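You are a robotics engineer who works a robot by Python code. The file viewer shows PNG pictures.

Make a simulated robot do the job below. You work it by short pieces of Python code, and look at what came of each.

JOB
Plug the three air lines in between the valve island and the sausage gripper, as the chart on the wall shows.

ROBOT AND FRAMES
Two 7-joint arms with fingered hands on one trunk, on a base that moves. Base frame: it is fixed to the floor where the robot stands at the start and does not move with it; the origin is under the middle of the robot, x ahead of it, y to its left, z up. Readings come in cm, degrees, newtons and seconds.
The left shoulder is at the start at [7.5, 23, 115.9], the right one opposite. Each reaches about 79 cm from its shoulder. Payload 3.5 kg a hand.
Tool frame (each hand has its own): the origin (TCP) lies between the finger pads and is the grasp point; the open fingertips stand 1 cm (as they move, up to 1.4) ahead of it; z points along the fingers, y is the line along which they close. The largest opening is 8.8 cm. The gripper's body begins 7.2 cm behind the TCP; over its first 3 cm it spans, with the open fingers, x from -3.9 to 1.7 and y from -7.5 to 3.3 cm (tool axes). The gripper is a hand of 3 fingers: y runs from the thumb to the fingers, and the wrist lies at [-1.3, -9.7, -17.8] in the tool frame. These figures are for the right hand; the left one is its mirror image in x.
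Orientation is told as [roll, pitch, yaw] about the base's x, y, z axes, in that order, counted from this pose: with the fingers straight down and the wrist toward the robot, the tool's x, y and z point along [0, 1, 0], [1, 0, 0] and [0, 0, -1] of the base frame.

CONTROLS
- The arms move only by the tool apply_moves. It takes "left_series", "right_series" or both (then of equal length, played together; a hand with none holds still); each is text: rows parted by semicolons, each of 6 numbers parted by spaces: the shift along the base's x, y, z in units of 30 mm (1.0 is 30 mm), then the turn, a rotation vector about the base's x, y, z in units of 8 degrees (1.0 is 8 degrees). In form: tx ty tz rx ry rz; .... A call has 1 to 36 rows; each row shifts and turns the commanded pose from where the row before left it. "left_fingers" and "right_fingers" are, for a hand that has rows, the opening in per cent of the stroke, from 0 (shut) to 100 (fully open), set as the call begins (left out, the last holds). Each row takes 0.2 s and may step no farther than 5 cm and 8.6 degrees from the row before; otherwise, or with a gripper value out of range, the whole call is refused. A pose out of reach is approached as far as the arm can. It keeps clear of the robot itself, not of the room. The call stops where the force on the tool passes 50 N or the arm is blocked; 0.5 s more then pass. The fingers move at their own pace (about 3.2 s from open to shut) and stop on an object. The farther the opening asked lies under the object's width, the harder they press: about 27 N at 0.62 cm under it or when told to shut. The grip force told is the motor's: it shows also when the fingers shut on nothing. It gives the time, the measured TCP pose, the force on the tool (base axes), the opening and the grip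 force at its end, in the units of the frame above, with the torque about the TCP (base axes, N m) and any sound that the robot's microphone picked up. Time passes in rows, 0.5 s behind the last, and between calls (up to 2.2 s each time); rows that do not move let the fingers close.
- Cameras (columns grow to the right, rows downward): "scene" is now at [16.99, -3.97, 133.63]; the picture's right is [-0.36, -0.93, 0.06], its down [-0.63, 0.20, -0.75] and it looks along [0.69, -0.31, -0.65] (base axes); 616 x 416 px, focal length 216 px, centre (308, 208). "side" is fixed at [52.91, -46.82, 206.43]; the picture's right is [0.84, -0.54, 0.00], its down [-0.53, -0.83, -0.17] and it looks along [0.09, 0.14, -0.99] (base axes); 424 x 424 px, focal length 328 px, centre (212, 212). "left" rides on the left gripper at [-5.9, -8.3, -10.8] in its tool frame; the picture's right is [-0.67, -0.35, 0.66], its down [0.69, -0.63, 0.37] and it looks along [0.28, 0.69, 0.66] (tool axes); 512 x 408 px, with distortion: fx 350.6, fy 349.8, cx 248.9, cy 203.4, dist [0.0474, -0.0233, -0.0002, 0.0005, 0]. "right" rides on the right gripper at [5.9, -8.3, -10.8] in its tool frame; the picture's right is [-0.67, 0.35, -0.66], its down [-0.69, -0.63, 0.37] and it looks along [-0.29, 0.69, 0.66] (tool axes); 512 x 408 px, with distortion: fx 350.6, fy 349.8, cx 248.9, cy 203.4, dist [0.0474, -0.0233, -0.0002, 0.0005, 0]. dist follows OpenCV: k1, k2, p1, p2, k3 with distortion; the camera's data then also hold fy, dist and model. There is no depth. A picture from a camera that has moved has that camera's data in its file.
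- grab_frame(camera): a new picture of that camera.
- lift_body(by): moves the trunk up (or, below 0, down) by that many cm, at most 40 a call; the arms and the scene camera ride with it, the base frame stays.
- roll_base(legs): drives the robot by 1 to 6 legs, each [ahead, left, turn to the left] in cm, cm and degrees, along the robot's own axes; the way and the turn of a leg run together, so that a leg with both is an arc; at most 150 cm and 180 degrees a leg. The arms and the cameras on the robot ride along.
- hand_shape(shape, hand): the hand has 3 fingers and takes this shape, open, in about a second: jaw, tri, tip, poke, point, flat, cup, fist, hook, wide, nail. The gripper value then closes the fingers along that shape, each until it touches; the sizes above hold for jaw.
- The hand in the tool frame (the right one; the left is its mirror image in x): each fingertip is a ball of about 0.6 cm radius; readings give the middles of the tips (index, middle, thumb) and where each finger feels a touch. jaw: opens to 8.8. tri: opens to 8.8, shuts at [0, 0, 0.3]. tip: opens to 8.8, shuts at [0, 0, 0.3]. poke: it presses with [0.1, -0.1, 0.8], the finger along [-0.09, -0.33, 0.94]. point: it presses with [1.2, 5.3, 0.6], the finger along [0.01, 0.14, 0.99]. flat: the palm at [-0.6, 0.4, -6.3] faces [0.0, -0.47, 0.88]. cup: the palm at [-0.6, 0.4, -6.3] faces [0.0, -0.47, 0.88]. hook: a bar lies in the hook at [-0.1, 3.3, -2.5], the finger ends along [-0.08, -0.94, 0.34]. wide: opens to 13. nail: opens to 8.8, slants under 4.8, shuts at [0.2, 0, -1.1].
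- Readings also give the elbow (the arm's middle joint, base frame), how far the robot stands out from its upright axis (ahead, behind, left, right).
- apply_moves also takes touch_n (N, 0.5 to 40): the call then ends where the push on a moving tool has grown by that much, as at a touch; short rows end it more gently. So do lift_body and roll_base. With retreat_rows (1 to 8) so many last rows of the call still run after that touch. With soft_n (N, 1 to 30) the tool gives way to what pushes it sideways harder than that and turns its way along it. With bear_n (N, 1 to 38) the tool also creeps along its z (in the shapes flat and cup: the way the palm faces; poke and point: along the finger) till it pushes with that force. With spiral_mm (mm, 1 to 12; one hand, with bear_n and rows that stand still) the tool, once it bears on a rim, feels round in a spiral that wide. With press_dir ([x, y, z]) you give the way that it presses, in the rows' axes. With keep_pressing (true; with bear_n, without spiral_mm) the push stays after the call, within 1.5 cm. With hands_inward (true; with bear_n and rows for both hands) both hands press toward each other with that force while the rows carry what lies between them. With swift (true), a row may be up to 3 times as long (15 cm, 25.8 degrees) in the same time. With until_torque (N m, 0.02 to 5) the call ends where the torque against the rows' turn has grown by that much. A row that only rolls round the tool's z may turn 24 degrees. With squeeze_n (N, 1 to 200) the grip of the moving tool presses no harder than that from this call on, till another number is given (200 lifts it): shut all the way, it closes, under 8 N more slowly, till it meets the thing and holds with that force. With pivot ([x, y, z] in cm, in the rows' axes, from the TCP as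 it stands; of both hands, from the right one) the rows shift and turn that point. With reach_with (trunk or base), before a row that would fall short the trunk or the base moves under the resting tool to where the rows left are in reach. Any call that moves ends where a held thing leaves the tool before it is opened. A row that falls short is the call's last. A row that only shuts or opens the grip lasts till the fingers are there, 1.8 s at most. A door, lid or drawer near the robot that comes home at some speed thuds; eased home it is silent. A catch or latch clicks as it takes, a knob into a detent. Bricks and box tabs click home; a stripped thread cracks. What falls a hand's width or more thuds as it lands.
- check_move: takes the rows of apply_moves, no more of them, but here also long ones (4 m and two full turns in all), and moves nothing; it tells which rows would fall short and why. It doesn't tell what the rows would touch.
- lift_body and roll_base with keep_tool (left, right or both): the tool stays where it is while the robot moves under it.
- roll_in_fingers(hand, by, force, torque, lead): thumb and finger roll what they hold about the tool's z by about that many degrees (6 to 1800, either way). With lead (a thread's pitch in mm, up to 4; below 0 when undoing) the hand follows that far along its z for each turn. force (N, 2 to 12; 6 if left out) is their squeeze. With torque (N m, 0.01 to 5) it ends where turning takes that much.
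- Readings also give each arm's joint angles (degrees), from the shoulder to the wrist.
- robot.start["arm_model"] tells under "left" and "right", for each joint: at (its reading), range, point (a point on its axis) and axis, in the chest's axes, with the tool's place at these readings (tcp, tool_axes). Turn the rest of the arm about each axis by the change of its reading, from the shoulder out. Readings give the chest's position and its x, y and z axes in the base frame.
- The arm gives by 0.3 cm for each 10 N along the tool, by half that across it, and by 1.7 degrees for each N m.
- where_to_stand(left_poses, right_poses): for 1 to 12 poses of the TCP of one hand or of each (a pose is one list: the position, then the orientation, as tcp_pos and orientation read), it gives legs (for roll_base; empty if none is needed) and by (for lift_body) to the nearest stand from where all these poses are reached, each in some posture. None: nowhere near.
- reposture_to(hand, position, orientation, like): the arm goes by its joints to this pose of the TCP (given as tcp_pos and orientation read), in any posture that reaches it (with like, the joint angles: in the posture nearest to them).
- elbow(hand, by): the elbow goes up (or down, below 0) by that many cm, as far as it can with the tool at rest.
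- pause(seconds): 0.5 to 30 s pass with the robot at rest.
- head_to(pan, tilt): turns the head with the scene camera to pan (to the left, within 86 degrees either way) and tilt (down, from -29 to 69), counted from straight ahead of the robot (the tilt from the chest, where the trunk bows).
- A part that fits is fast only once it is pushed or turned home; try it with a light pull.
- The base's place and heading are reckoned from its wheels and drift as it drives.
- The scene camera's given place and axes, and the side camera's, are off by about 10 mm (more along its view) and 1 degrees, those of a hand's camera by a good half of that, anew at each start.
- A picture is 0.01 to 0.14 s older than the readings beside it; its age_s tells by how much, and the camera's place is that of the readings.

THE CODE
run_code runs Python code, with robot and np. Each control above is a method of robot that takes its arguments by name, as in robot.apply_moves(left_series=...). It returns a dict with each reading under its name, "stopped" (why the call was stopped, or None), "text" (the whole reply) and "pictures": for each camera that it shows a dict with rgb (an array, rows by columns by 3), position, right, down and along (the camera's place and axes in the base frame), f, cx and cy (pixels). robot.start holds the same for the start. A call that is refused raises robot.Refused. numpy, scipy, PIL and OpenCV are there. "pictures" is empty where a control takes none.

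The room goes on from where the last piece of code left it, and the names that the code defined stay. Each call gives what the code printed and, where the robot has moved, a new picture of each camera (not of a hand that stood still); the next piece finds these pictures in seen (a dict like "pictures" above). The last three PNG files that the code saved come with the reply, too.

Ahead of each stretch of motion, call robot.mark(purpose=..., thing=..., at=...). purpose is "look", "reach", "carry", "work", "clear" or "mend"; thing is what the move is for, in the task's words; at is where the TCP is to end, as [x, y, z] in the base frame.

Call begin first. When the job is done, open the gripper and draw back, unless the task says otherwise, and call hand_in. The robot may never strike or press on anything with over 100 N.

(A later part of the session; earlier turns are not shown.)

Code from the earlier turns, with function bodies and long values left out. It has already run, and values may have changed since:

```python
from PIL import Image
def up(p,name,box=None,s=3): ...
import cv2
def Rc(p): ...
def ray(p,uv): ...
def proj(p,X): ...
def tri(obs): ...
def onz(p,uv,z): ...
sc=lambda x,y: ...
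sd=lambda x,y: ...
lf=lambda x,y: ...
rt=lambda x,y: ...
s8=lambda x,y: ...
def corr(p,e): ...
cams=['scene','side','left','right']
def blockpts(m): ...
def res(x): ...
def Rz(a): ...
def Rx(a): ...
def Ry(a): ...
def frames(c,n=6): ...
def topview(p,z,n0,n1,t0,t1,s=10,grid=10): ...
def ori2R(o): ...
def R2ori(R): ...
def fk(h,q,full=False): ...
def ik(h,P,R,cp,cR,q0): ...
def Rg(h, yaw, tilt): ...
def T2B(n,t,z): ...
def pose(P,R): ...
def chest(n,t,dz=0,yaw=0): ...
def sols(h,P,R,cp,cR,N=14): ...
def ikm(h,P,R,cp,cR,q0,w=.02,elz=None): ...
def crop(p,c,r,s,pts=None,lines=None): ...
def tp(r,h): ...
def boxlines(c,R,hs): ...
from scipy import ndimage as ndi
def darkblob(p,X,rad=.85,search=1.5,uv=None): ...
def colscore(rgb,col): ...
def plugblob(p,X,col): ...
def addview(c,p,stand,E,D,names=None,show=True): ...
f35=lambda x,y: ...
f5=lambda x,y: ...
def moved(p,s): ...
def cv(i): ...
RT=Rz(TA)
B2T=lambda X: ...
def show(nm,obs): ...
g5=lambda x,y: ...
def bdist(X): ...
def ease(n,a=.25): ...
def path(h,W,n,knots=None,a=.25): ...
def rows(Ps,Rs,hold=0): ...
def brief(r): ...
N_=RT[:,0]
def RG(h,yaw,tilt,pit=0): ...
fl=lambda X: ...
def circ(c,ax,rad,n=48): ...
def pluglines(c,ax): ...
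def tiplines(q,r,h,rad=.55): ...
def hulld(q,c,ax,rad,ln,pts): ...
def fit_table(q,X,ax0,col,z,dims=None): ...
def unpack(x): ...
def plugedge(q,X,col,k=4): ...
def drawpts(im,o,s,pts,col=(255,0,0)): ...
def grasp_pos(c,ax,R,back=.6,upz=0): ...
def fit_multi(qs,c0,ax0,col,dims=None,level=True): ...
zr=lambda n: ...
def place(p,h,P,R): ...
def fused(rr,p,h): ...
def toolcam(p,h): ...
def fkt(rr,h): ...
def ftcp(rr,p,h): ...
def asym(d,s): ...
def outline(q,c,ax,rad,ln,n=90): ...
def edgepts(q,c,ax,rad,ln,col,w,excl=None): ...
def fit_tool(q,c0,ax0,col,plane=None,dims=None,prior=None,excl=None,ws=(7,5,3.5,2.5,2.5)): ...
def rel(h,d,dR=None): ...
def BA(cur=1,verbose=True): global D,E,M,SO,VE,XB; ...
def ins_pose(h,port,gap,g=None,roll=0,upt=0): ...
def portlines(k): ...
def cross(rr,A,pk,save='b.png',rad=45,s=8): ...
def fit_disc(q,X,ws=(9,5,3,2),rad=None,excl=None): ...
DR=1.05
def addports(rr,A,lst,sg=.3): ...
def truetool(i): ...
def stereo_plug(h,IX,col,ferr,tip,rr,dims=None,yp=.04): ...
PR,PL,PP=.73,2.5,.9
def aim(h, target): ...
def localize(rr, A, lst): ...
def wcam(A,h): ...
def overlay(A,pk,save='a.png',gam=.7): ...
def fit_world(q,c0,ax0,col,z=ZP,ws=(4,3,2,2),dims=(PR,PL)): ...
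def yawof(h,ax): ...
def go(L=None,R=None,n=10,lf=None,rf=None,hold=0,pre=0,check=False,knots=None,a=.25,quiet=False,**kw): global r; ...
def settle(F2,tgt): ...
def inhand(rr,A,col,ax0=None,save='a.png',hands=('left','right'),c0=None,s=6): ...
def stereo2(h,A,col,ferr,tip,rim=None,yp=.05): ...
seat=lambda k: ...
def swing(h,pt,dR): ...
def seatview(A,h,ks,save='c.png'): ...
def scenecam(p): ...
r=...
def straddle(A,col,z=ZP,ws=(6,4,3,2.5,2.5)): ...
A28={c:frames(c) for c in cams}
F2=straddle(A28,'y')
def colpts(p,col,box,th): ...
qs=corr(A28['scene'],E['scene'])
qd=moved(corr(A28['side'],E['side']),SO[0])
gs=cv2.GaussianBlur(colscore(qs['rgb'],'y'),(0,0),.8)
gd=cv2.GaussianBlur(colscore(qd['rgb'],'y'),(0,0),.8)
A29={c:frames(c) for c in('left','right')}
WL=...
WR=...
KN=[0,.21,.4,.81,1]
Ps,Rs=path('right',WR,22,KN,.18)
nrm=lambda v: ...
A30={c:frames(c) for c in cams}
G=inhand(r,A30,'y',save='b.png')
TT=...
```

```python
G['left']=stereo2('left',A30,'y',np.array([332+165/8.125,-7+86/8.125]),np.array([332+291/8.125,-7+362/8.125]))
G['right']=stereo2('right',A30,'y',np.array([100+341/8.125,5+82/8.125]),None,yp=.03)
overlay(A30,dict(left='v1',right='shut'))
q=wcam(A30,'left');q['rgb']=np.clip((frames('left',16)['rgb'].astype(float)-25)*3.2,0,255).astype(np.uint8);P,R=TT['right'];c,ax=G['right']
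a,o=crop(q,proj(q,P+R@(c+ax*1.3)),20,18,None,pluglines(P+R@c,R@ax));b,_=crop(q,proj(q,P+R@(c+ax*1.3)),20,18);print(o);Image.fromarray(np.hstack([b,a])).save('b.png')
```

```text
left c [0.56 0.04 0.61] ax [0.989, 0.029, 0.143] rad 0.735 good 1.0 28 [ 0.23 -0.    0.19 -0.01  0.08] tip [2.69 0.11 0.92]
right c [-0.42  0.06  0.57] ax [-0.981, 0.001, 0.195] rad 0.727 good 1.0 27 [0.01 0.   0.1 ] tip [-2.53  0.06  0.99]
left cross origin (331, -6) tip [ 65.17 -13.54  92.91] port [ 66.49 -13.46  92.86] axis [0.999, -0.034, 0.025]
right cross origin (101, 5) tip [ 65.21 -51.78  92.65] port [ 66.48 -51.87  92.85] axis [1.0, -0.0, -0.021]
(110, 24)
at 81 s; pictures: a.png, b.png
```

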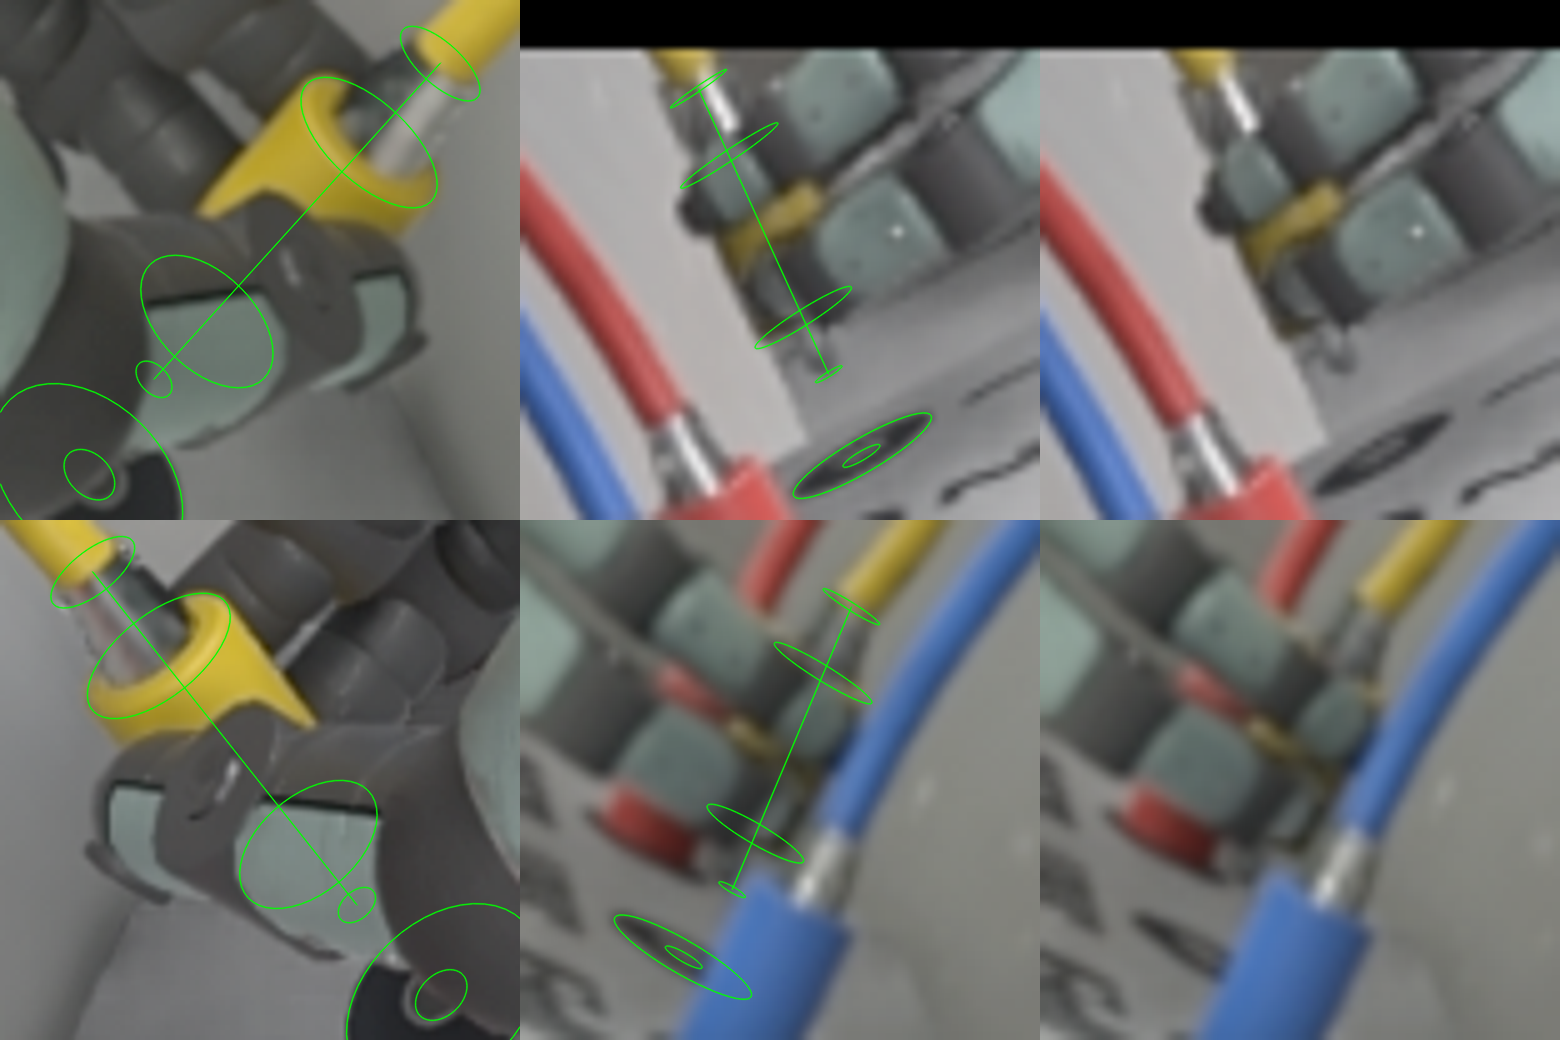

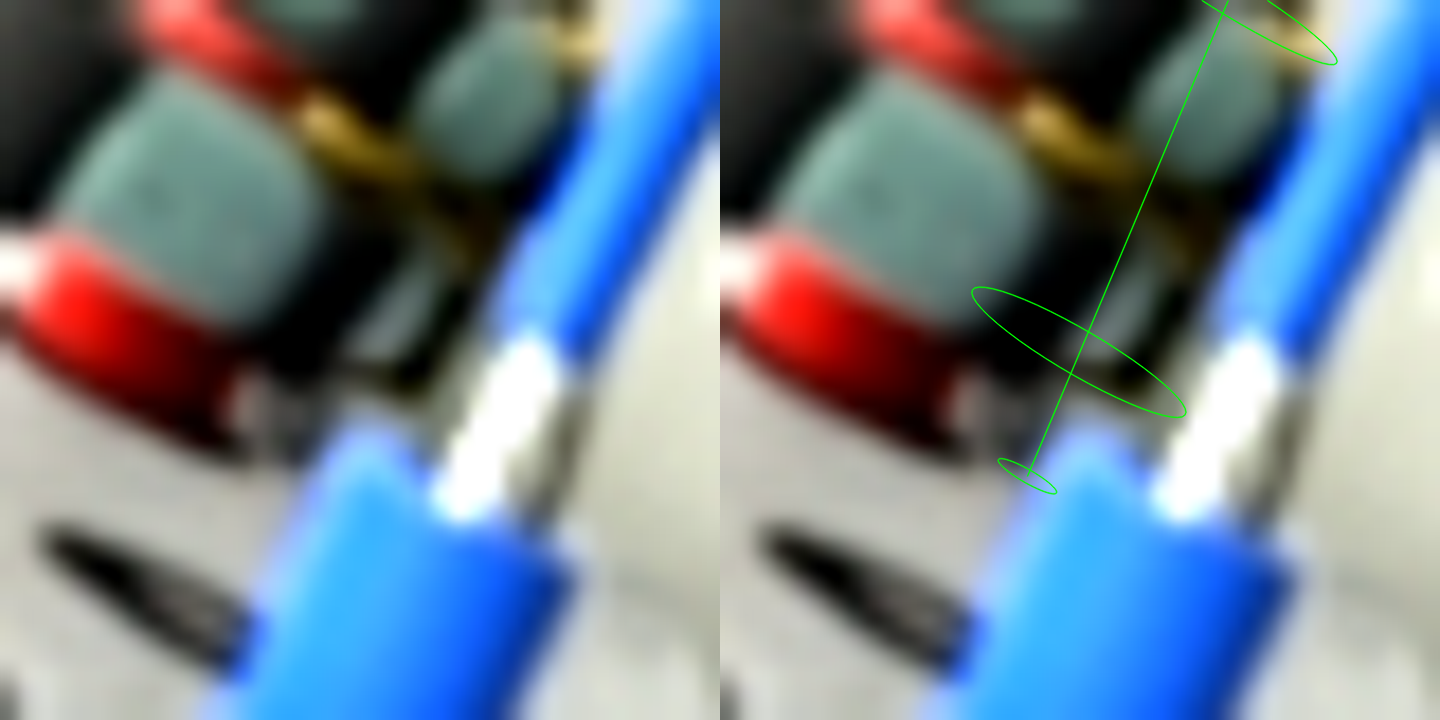

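```python
def toport(h,k,gap,dR=np.eye(3)):
    Pt,Rt=TT[h];c,ax=G[h];R=dR@Rt;return aim(h,(D[k]-N_*gap-R@(c+ax*(PL/2+PP)),R))
WL=toport('left','v1',.25);WR=toport('right','shut',.25,RT@Rz(1)@Ry(-1.2)@RT.T)
robot.mark(purpose='carry',thing='yellow air line plugs to port 1 and SHUT',at=fl(WR[-1][0]))
go(WL,WR,n=3)
r31=r;A31={c:frames(c) for c in('left','right')}
TT=localize(r,A31,(('left','v1'),('left','shut'),('right','shut'),('right','v2'),('right','v5')))
overlay(A31,dict(left='v1',right='shut'))
```

```text
stopped: None t 82.0 {'left_touch': [[-0.49, 0.51, 0.41], [0.99, 0.55, 0.37], [-0.02, -0.93, 0.17]], 'right_touch': [[0.38, 0.76, 0.23], [-0.87, 0.54, 0.28], [0.0, -0.78, 0.27]], "left joints allow a turn about the tool's z of": [180.0, -210.0], "right joints allow a turn about the tool's z of": [150.0, -190.0]}
left T [ 63.46 -13.47  93.24] ori [  9.5    0.   -90.35] F [-0.17 -0.27  0.  ] tq [-0.03  0.02  0.  ] w 0.59 27.0 
    tips [[-0.57, 0.91, 0.47], [0.97, 0.86, 0.19], [0.07, -1.22, 0.18]] q [ 47.  49. -48.  73. 120. -73. -58.] el [ 35.   6. 116.]
right T [ 63.48 -51.87  93.45] ori [-10.8    0.    91.15] F [-0.12 -0.07 -0.3 ] tq [-0.02 -0.01  0.02] w 0.72 27.0 
    tips [[0.34, 0.86, 0.44], [-0.96, 0.88, 0.2], [0.09, -1.11, 0.17]] q [ 44.  38. -38.  76. 106. -79. -47.] el [ 35. -75. 112.]
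left v1 [-0.05  0.08] 27 0.81
left shut [-0.27 -0.09] 22 1.0
  corr [-0.02  0.06 -0.05] [-0.12  0.01  0.08]
right shut [0.06 0.07] 26 1.0
right v2 [ 0.24 -0.02] 19 1.0
right v5 [0.16 0.02] 62 1.0
  corr [ 0.   -0.05 -0.06] [ 0.03  0.01 -0.06]
left cross origin (331, 3) tip [ 66.26 -13.45  92.74] port [ 66.49 -13.46  92.86] axis [0.999, -0.035, 0.024]
right cross origin (98, 2) tip [ 66.15 -51.85  92.88] port [ 66.48 -51.87  92.85] axis [1.0, 0.018, -0.008]
at 82 s; pictures: scene, right, left, side, a.png
```

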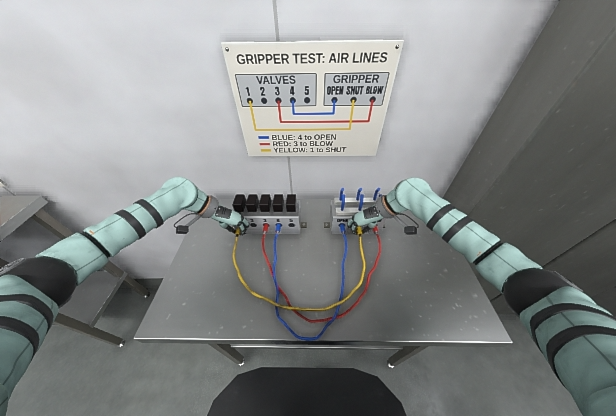

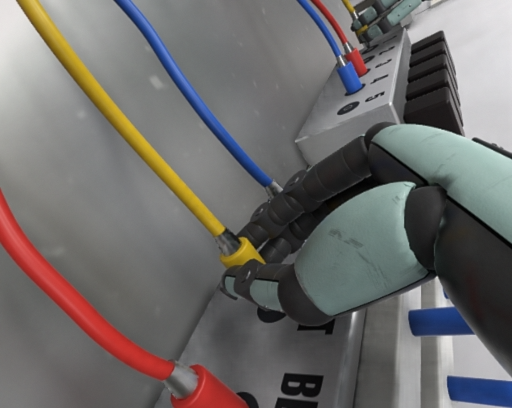

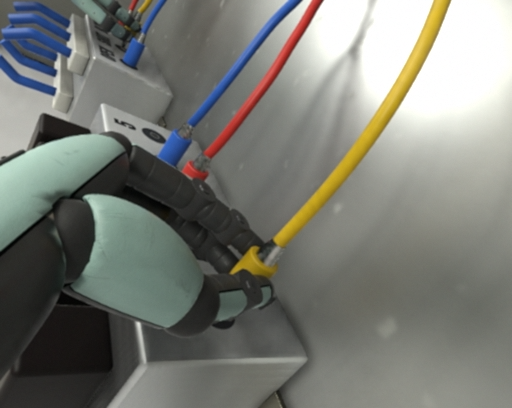

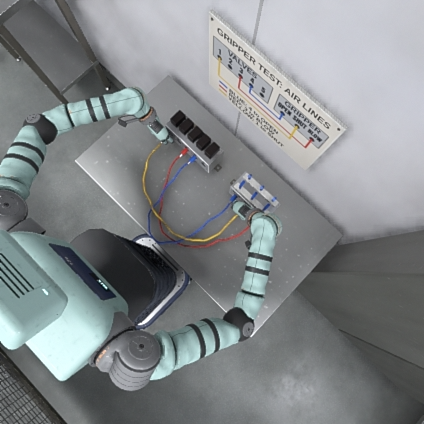

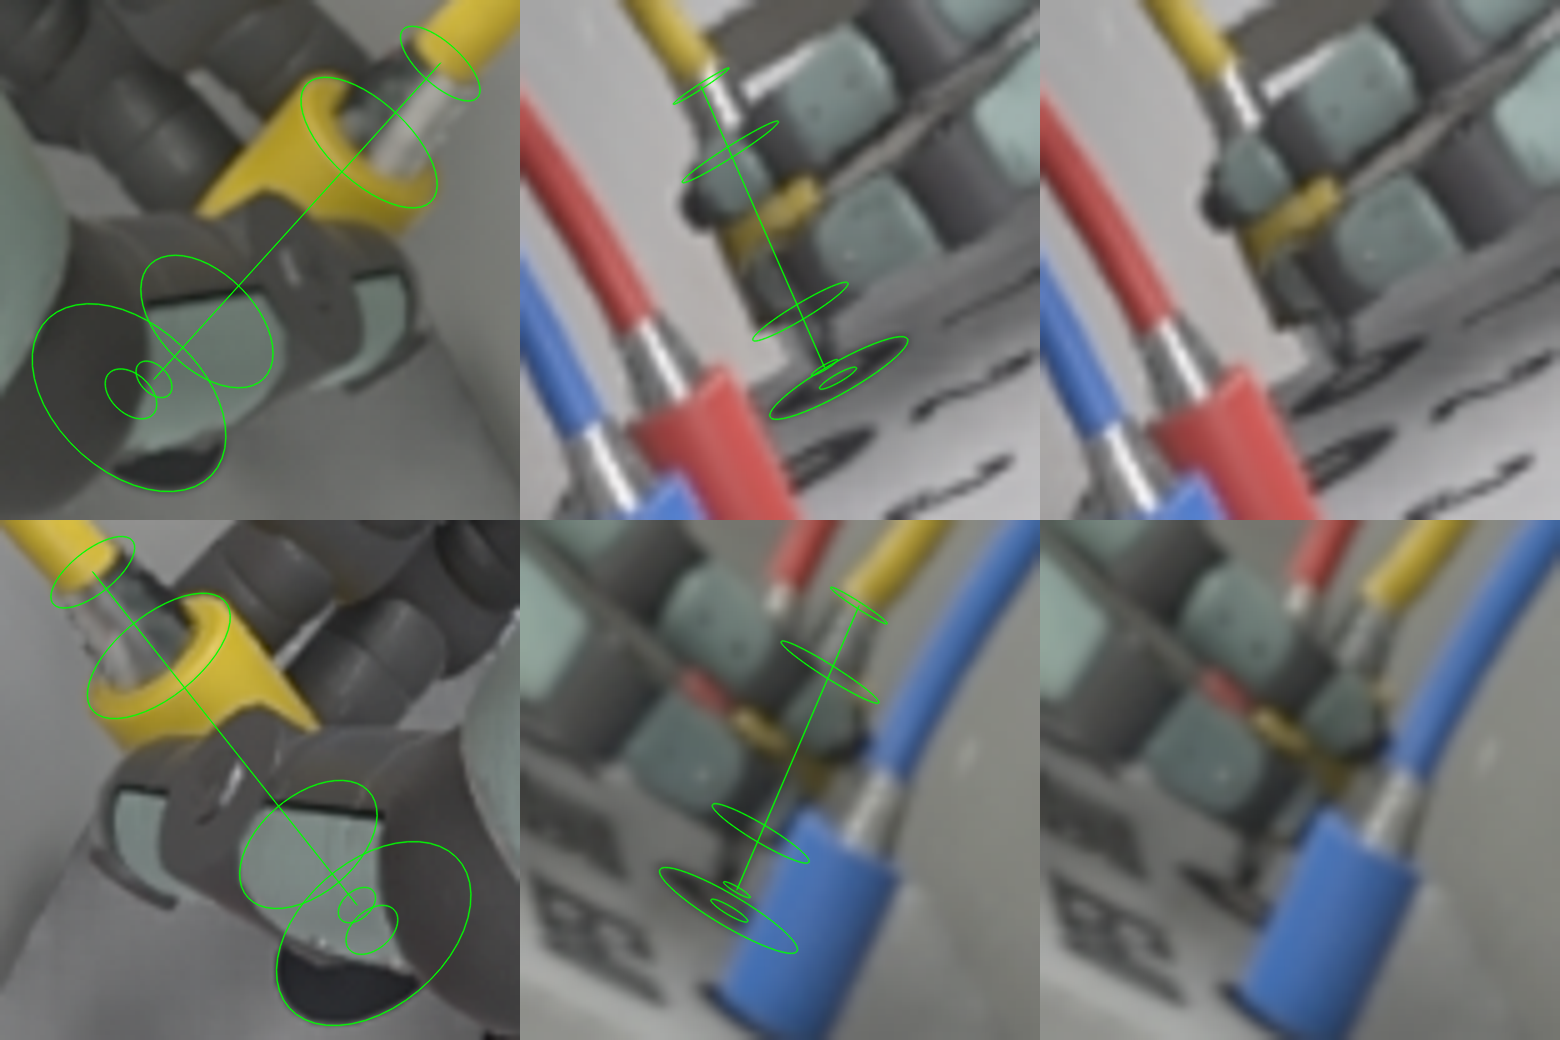

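```python
G['right']=stereo2('right',A31,'y',np.array([98+341/8.125,2+82/8.125]),None,yp=.03)
q=wcam(A31,'left');q['rgb']=np.clip((frames('left',16)['rgb'].astype(float)-10)*3.5,0,255).astype(np.uint8);P,R=TT['right'];c,ax=G['right']
print(B2T(P+R@(c+ax*(PL/2+PP))),B2T(D['shut']))
a,o=crop(q,proj(q,P+R@(c+ax*.5)),24,15,None,pluglines(P+R@c,R@ax)+[circ(D[k],N_,DR) for k in('shut','blow')]);b,_=crop(q,proj(q,P+R@(c+ax*.5)),24,15);print(o);Image.fromarray(np.hstack([b,a])).save('b.png')
```

```text
right c [-0.44  0.05  0.56] ax [-0.984, 0.004, 0.18] rad 0.724 good 0.96 28 [0.05 0.   0.11] tip [-2.56  0.06  0.94]
[ 66.17 -51.84  92.93] [ 66.48 -51.87  92.85]
(106, 11)
at 82 s; pictures: b.png
```

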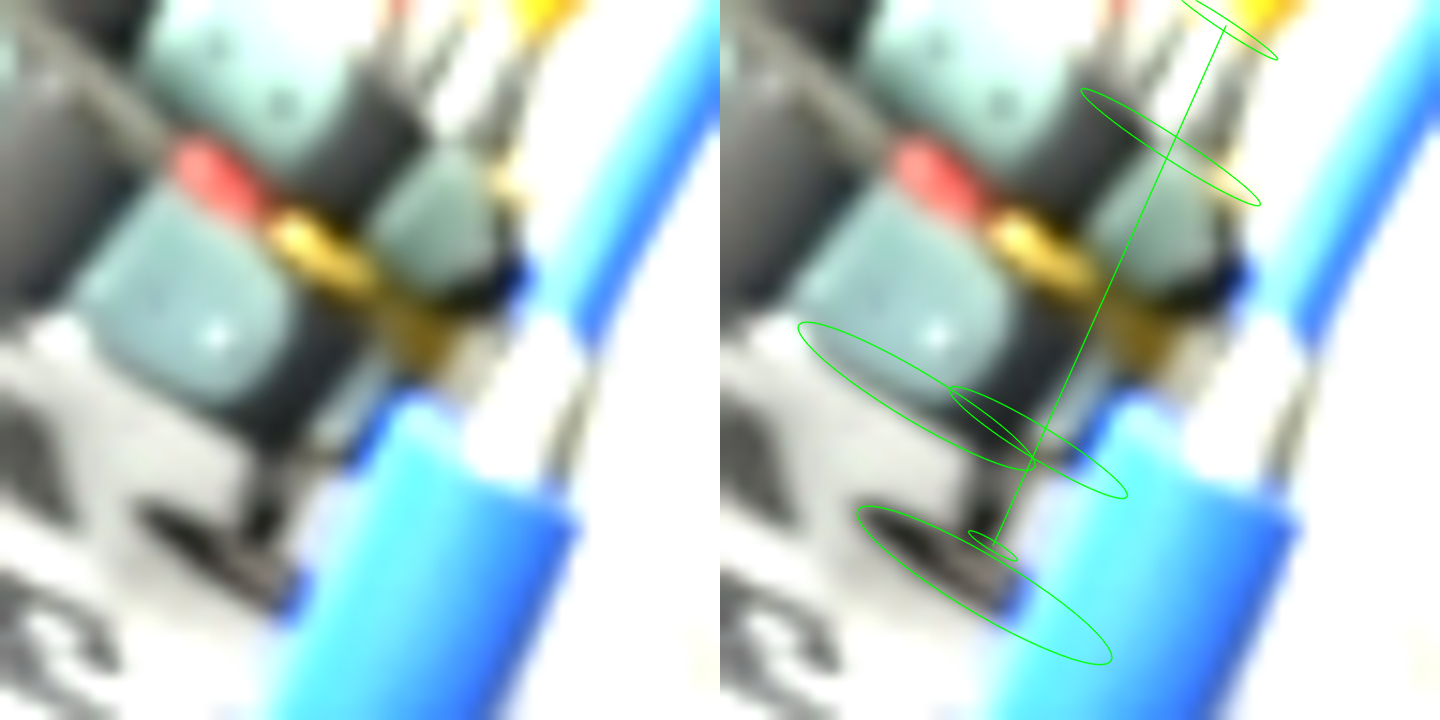

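```python
G['right']=stereo2('right',A31,'y',np.array([98+341/8.125,2+82/8.125]),np.array([106+270/15,11+512/15]),yp=.05)
for h,k in(('left','v1'),('right','shut')):
    P,R=TT[h];c,ax=G[h];print(h,B2T(D[k]-(P+R@(c+ax*(PL/2+PP)))),B2T(R@ax))
```

```text
right c [-0.42  0.    0.5 ] ax [-0.987, -0.016, 0.158] rad 0.721 good 1.0 27 [-0.13  0.02  0.08 -0.02 -0.04] tip [-2.54 -0.03  0.84]
left [ 0.23 -0.01  0.11] [ 1.   -0.03  0.02]
right [ 0.35  0.07 -0.18] [1.   0.   0.03]
at 82 s; pictures: none, as the robot has not moved
```

```python
def rowsT(L):return '; '.join(' '.join('%.4f'%v for v in np.r_[RT@np.array(d,float)/3,0,0,0]) for d in L)
z3=[0,0,0]
robot.mark(purpose='work',thing='yellow air line plugs into port 1 and SHUT',at=fl(rel('right',[1.3,0,0])[0][0]))
r=robot.apply_moves(left_series=rowsT([[0,0,.07],z3,z3,[0,.05,-.03],[0,.05,-.03],[0,.03,0]]+[z3]*7),right_series=rowsT([[0,.05,-.16],z3,z3,[0,-.04,0],[0,-.04,0],z3]+[z3]*7),bear_n=20,press_dir=fl(N_));brief(r)
r32=r;A32={c:frames(c) for c in('left','right')}
TT=localize(r,A32,(('left','v5'),('right','v5')))
seatview(A32,'left',['v1','v3']);seatview(A32,'right',['shut','open'],'b.png')
```

```text
stopped: None t 85.1 {'left_mean force': [-10.29, -6.07, -0.07], 'left_touch': [[-0.45, 0.67, 0.38], [0.86, 0.73, 0.33], [-0.07, -0.81, 0.26]], 'right_mean force': [-12.45, -0.93, -0.27], 'right_touch': [[0.53, 0.68, 0.31], [-0.87, 0.59, 0.32], [0.04, -0.82, 0.21]], "left joints allow a turn about the tool's z of": [60.0, -220.0], "right joints allow a turn about the tool's z of": [160.0, -70.0], 'heard': 'snap, snap'}
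left T [ 64.87 -13.55  93.39] ori [  9.5   -0.1  -90.45] F [-13.59  -3.95   1.1 ] tq [-0.05  0.03 -0.05] w 0.67 26.9 
    tips [[-0.54, 1.03, 0.46], [0.85, 0.91, 0.29], [-0.05, -1.12, 0.24]] q [ 50.  46. -48.  65. 122. -76. -61.] el [ 37.   5. 116.]
right T [ 64.77 -51.84  93.42] ori [-10.8   -0.1   91.25] F [-13.54   3.14  -0.7 ] tq [0.02 0.01 0.01] w 0.76 27.5 
    tips [[0.64, 0.94, 0.4], [-0.88, 0.98, 0.31], [0.09, -1.11, 0.17]] q [ 46.  35. -37.  69. 107. -80. -50.] el [ 37. -73. 112.]
left v5 [-0.04  0.11] 57 0.79
  corr [-0.    0.03 -0.08] [0.08 0.01 0.  ]
right v5 [0.3  0.01] 55 1.0
  corr [ 0.05 -0.03 -0.05] [-0.07  0.   -0.06]
at 85 s; pictures: scene, right, left, side, c.png, b.png
```

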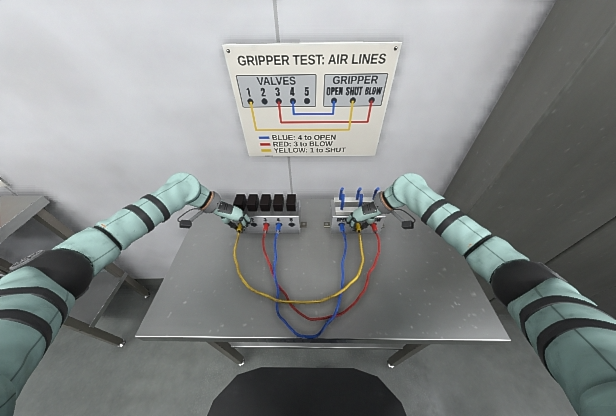

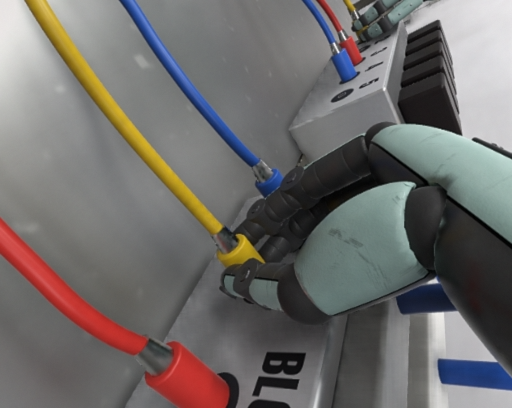

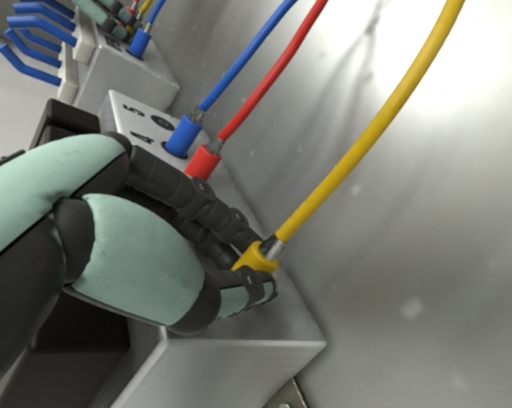

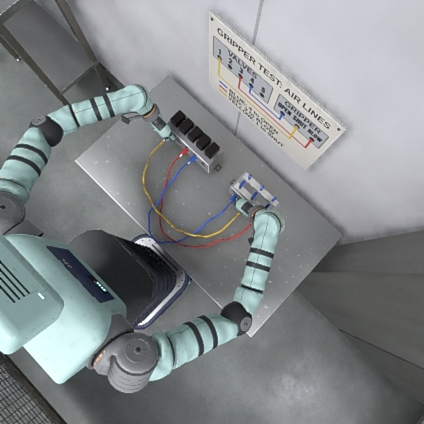

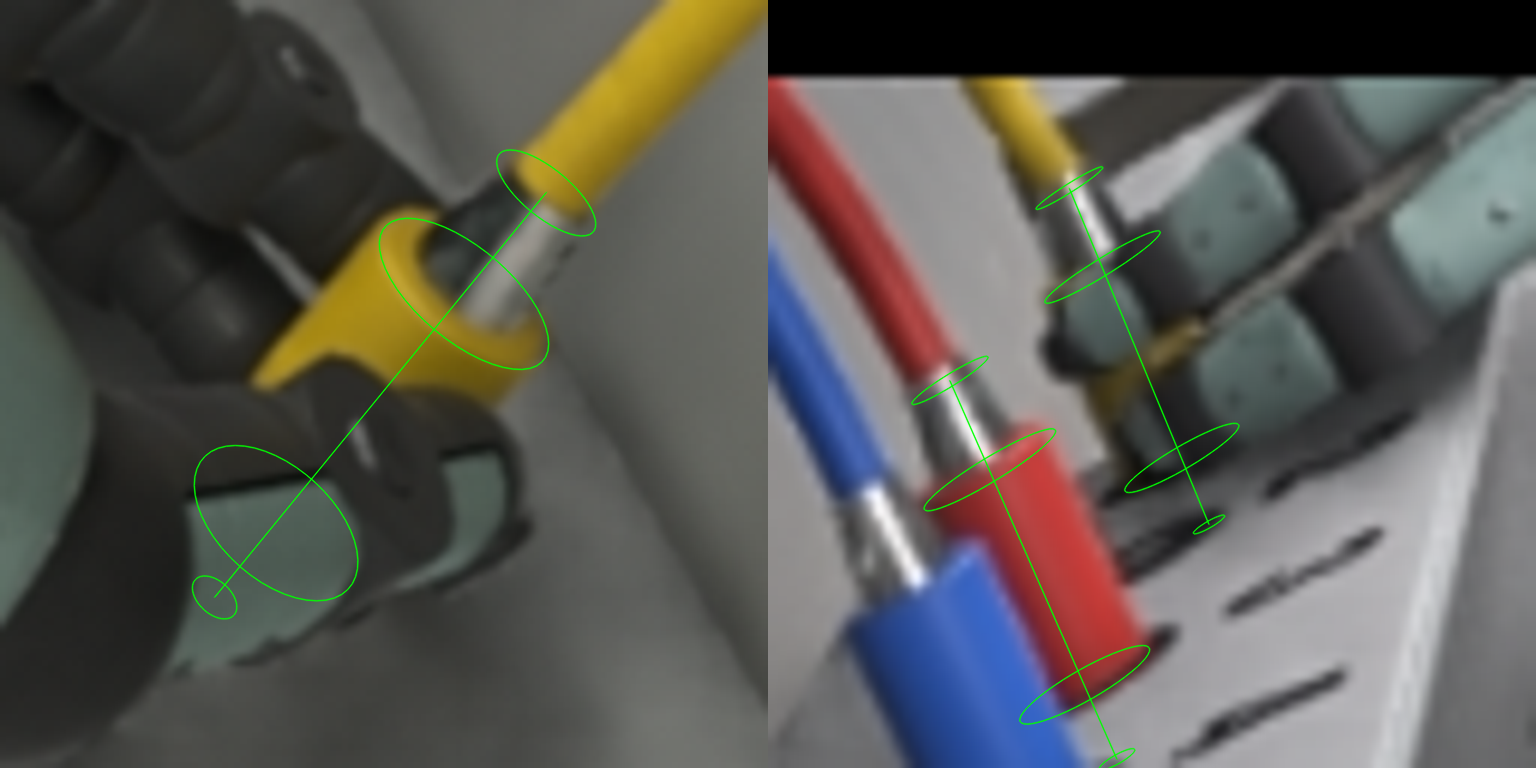

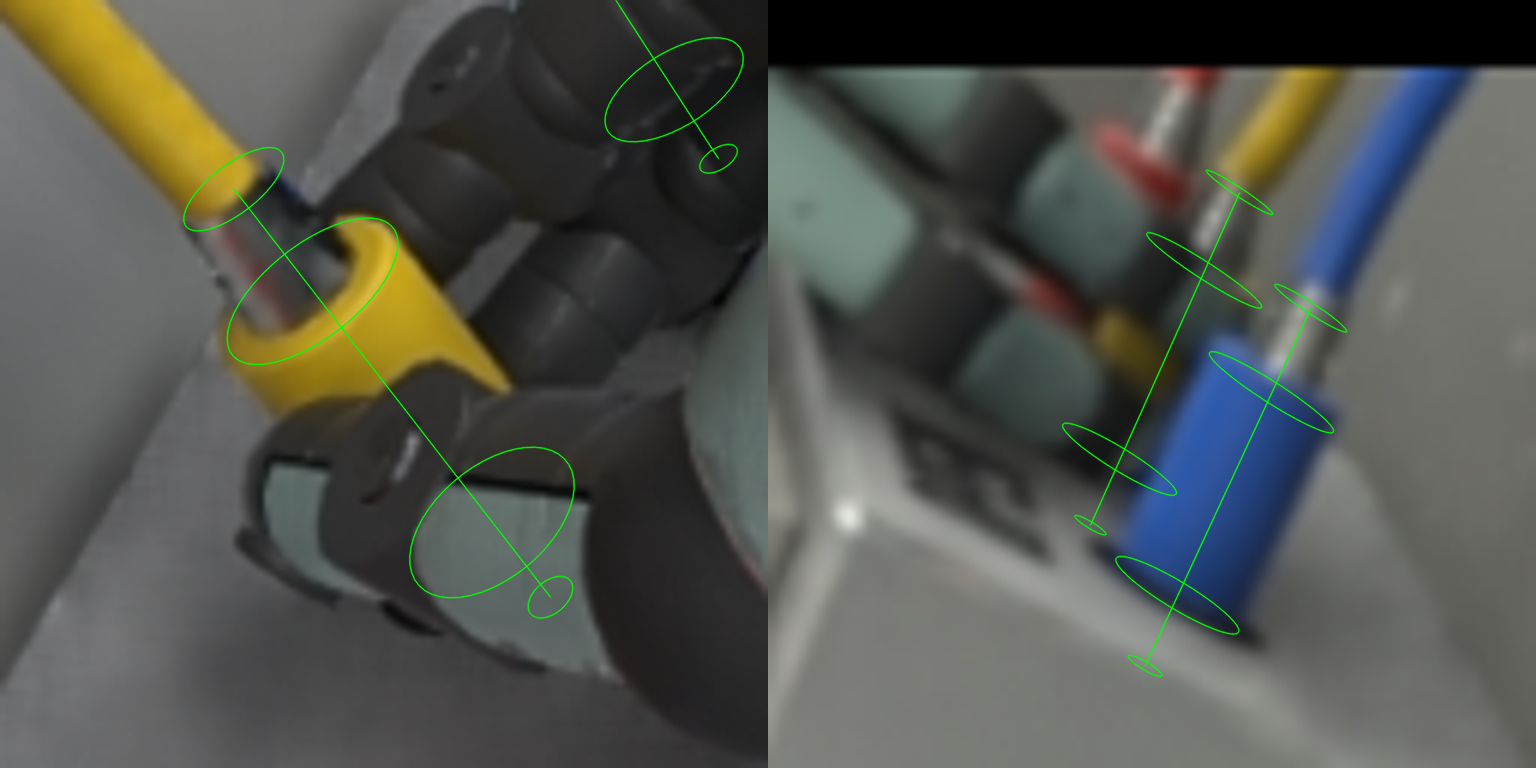

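```python
robot.mark(purpose='work',thing='light pull on the yellow air line plugs',at=fl(tp(r,'right')[0]))
go(rel('left',[0,-.2,0]),rel('right',[0,.12,0]),n=2,hold=5,bear_n=5,press_dir=fl(-N_))
r33=r;A33={c:frames(c) for c in('left','right')}
TT=localize(r,A33,(('left','v5'),('right','v5')))
seatview(A33,'left',['v1','v3']);seatview(A33,'right',['shut','open'],'b.png')
```

```text
stopped: None t 86.6 {'left_mean force': [2.14, 0.55, 1.83], 'left_touch': [[-0.49, 0.67, 0.44], [0.85, 0.68, 0.28], [0.07, -0.76, 0.22]], 'right_mean force': [2.31, -0.18, 1.33], 'right_touch': [[0.5, 0.67, 0.28], [-0.89, 0.53, 0.28], [-0.13, -0.88, 0.25]], "left joints allow a turn about the tool's z of": [180.0, -210.0], "right joints allow a turn about the tool's z of": [150.0, -190.0]}
left T [ 64.62 -13.45  93.25] ori [  9.7    0.1  -90.25] F [4.34 0.09 0.6 ] tq [ 0.01 -0.    0.01] w 0.66 27.1 
    tips [[-0.54, 0.9, 0.41], [0.9, 1.01, 0.28], [0.04, -1.05, 0.19]] q [ 48.  48. -48.  70. 120. -74. -59.] el [ 35.   6. 116.]
right T [ 64.49 -51.84  93.31] ori [-10.8   -0.1   90.85] F [ 6.   -0.71  0.2 ] tq [-0.01 -0.03 -0.06] w 0.75 27.0 
    tips [[0.45, 0.95, 0.31], [-0.86, 1.04, 0.15], [-0.12, -1.2, 0.1]] q [ 45.  37. -38.  74. 106. -79. -48.] el [ 36. -74. 112.]
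left v5 [-0.19  0.05] 60 0.77
  corr [ 0.04  0.04 -0.07] [0.08 0.01 0.04]
right v5 [ 0.39 -0.03] 58 1.0
  corr [ 0.06 -0.04 -0.05] [-0.06  0.   -0.09]
at 87 s; pictures: scene, side, c.png, b.png
```

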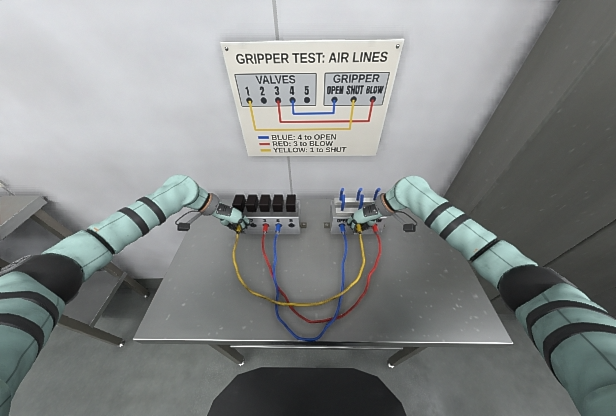

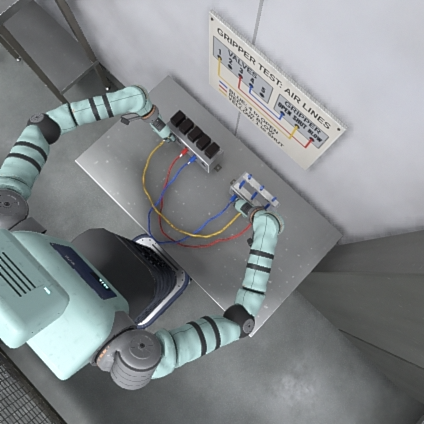

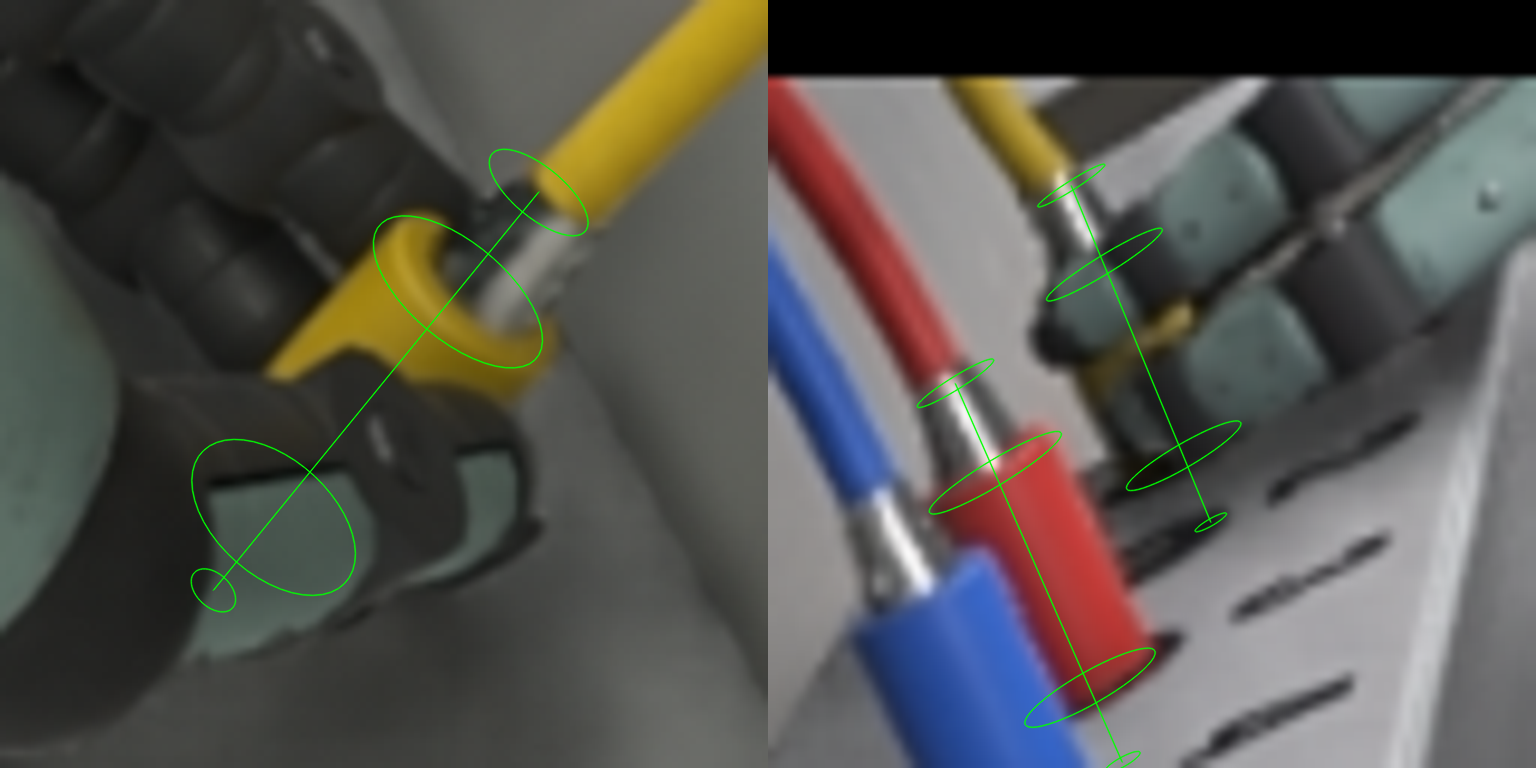

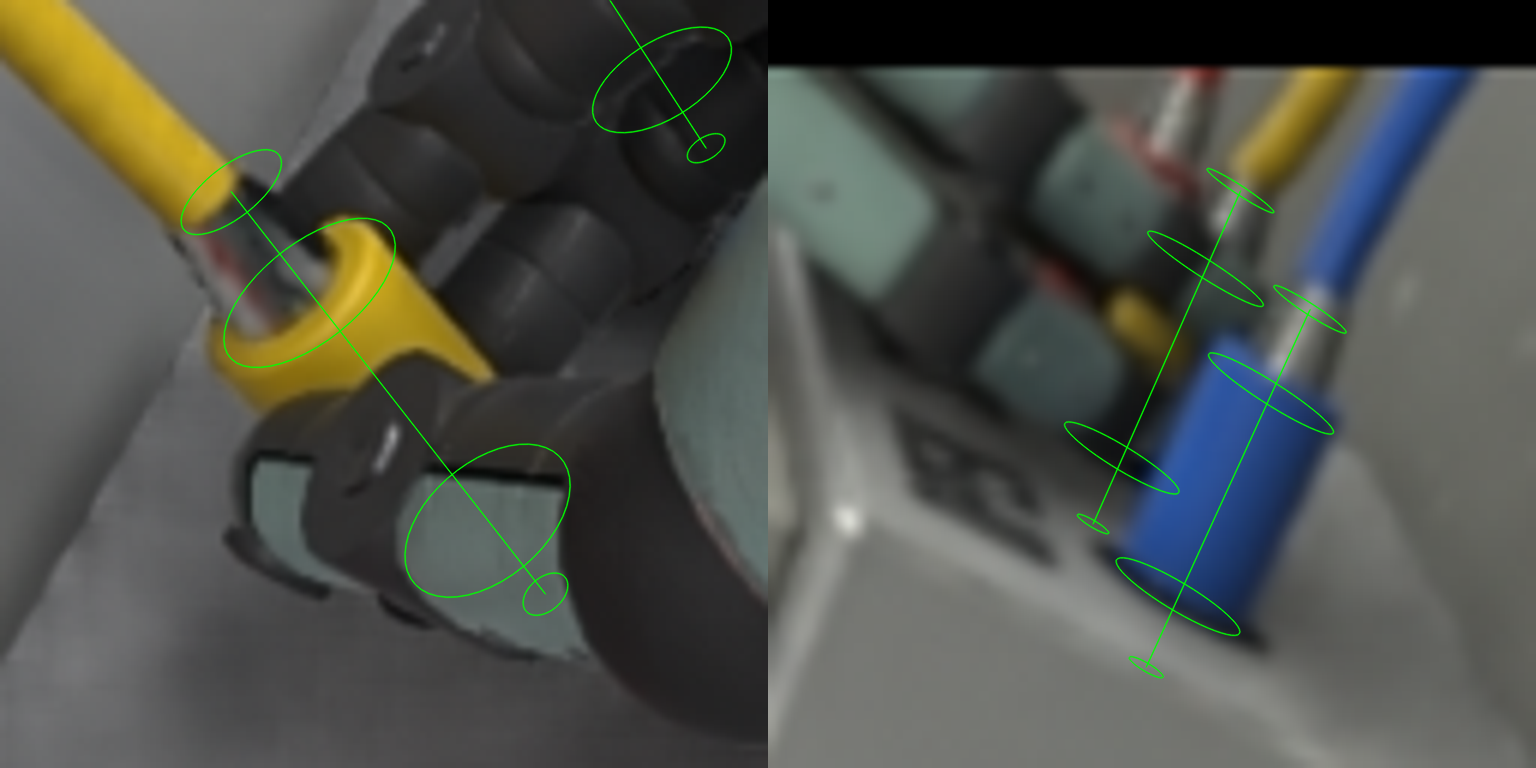

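```python
WLf=[(T2B(53,-8,109),RG('left',-80,10))];WRf=[(T2B(53,-61,109),RG('right',80,10))]
robot.mark(purpose='clear',thing='yellow air line',at=fl(WRf[-1][0]))
go(rel('left',[-1.8,0,4]),rel('right',[-1.8,0,4]),n=4,pre=4,lf=28,rf=26)
if r['stopped'] is None: go(WLf,WRf,n=10,lf=100,rf=100)
r34=r;A34={c:frames(c) for c in cams}
up(A34['scene'],'a.png',(200,30,420,360),4)
Image.fromarray(np.hstack([A34['left']['rgb'],A34['right']['rgb']])).resize((1740,694),Image.BICUBIC).save('b.png')
```

```text
stopped: None t 89.8 {"left joints allow a turn about the tool's z of": [190.0, -200.0], "right joints allow a turn about the tool's z of": [160.0, -200.0]}
left T [ 62.43 -13.38  97.45] ori [  9.6    0.   -90.25] F [-0.61  0.04 -0.6 ] tq [-0.03  0.01 -0.04] w 2.67 0.1 
    tips [[-0.48, 1.81, 0.32], [0.9, 1.86, 0.27], [-0.02, -1.9, 0.21]] q [ 48.  54. -47.  81. 121. -74. -51.] el [ 34.   8. 118.]
right T [ 62.54 -51.77  97.24] ori [-10.8    0.    90.95] F [-0.32 -0.03 -0.4 ] tq [-0.04  0.01 -0.02] w 2.41 0.0 
    tips [[0.5, 1.66, 0.34], [-0.89, 1.62, 0.31], [0.02, -1.87, 0.17]] q [ 45.  42. -38.  84. 108. -81. -40.] el [ 36. -76. 113.]
stopped: None t 92.1 {"left joints allow a turn about the tool's z of": [220.0, -120.0], "right joints allow a turn about the tool's z of": [120.0, -230.0]}
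left T [ 52.97  -8.15 108.99] ori [  9.9    0.2  -80.05] F [-0.7   0.07 -0.5 ] tq [-0.02 -0.01  0.04] w 8.66 0.0 
    tips [[-0.43, 4.87, 0.17], [0.92, 5.04, 0.4], [0.1, -4.99, 0.08]] q [ 40.  83. -37. 112. 128. -67. -34.] el [ 25.  16. 127.]
right T [ 53.   -60.91 109.16] ori [-10.1    0.    80.45] F [ 0.01 -0.82  0.1 ] tq [-0.04  0.01 -0.03] w 7.97 0.0 
    tips [[0.54, 4.85, 0.24], [-0.86, 5.06, 0.45], [0.03, -5.04, 0.09]] q [ 35.  72. -25. 115. 120. -79. -21.] el [ 27. -87. 122.]
at 95 s; pictures: scene, right, left, side, a.png, b.png
```

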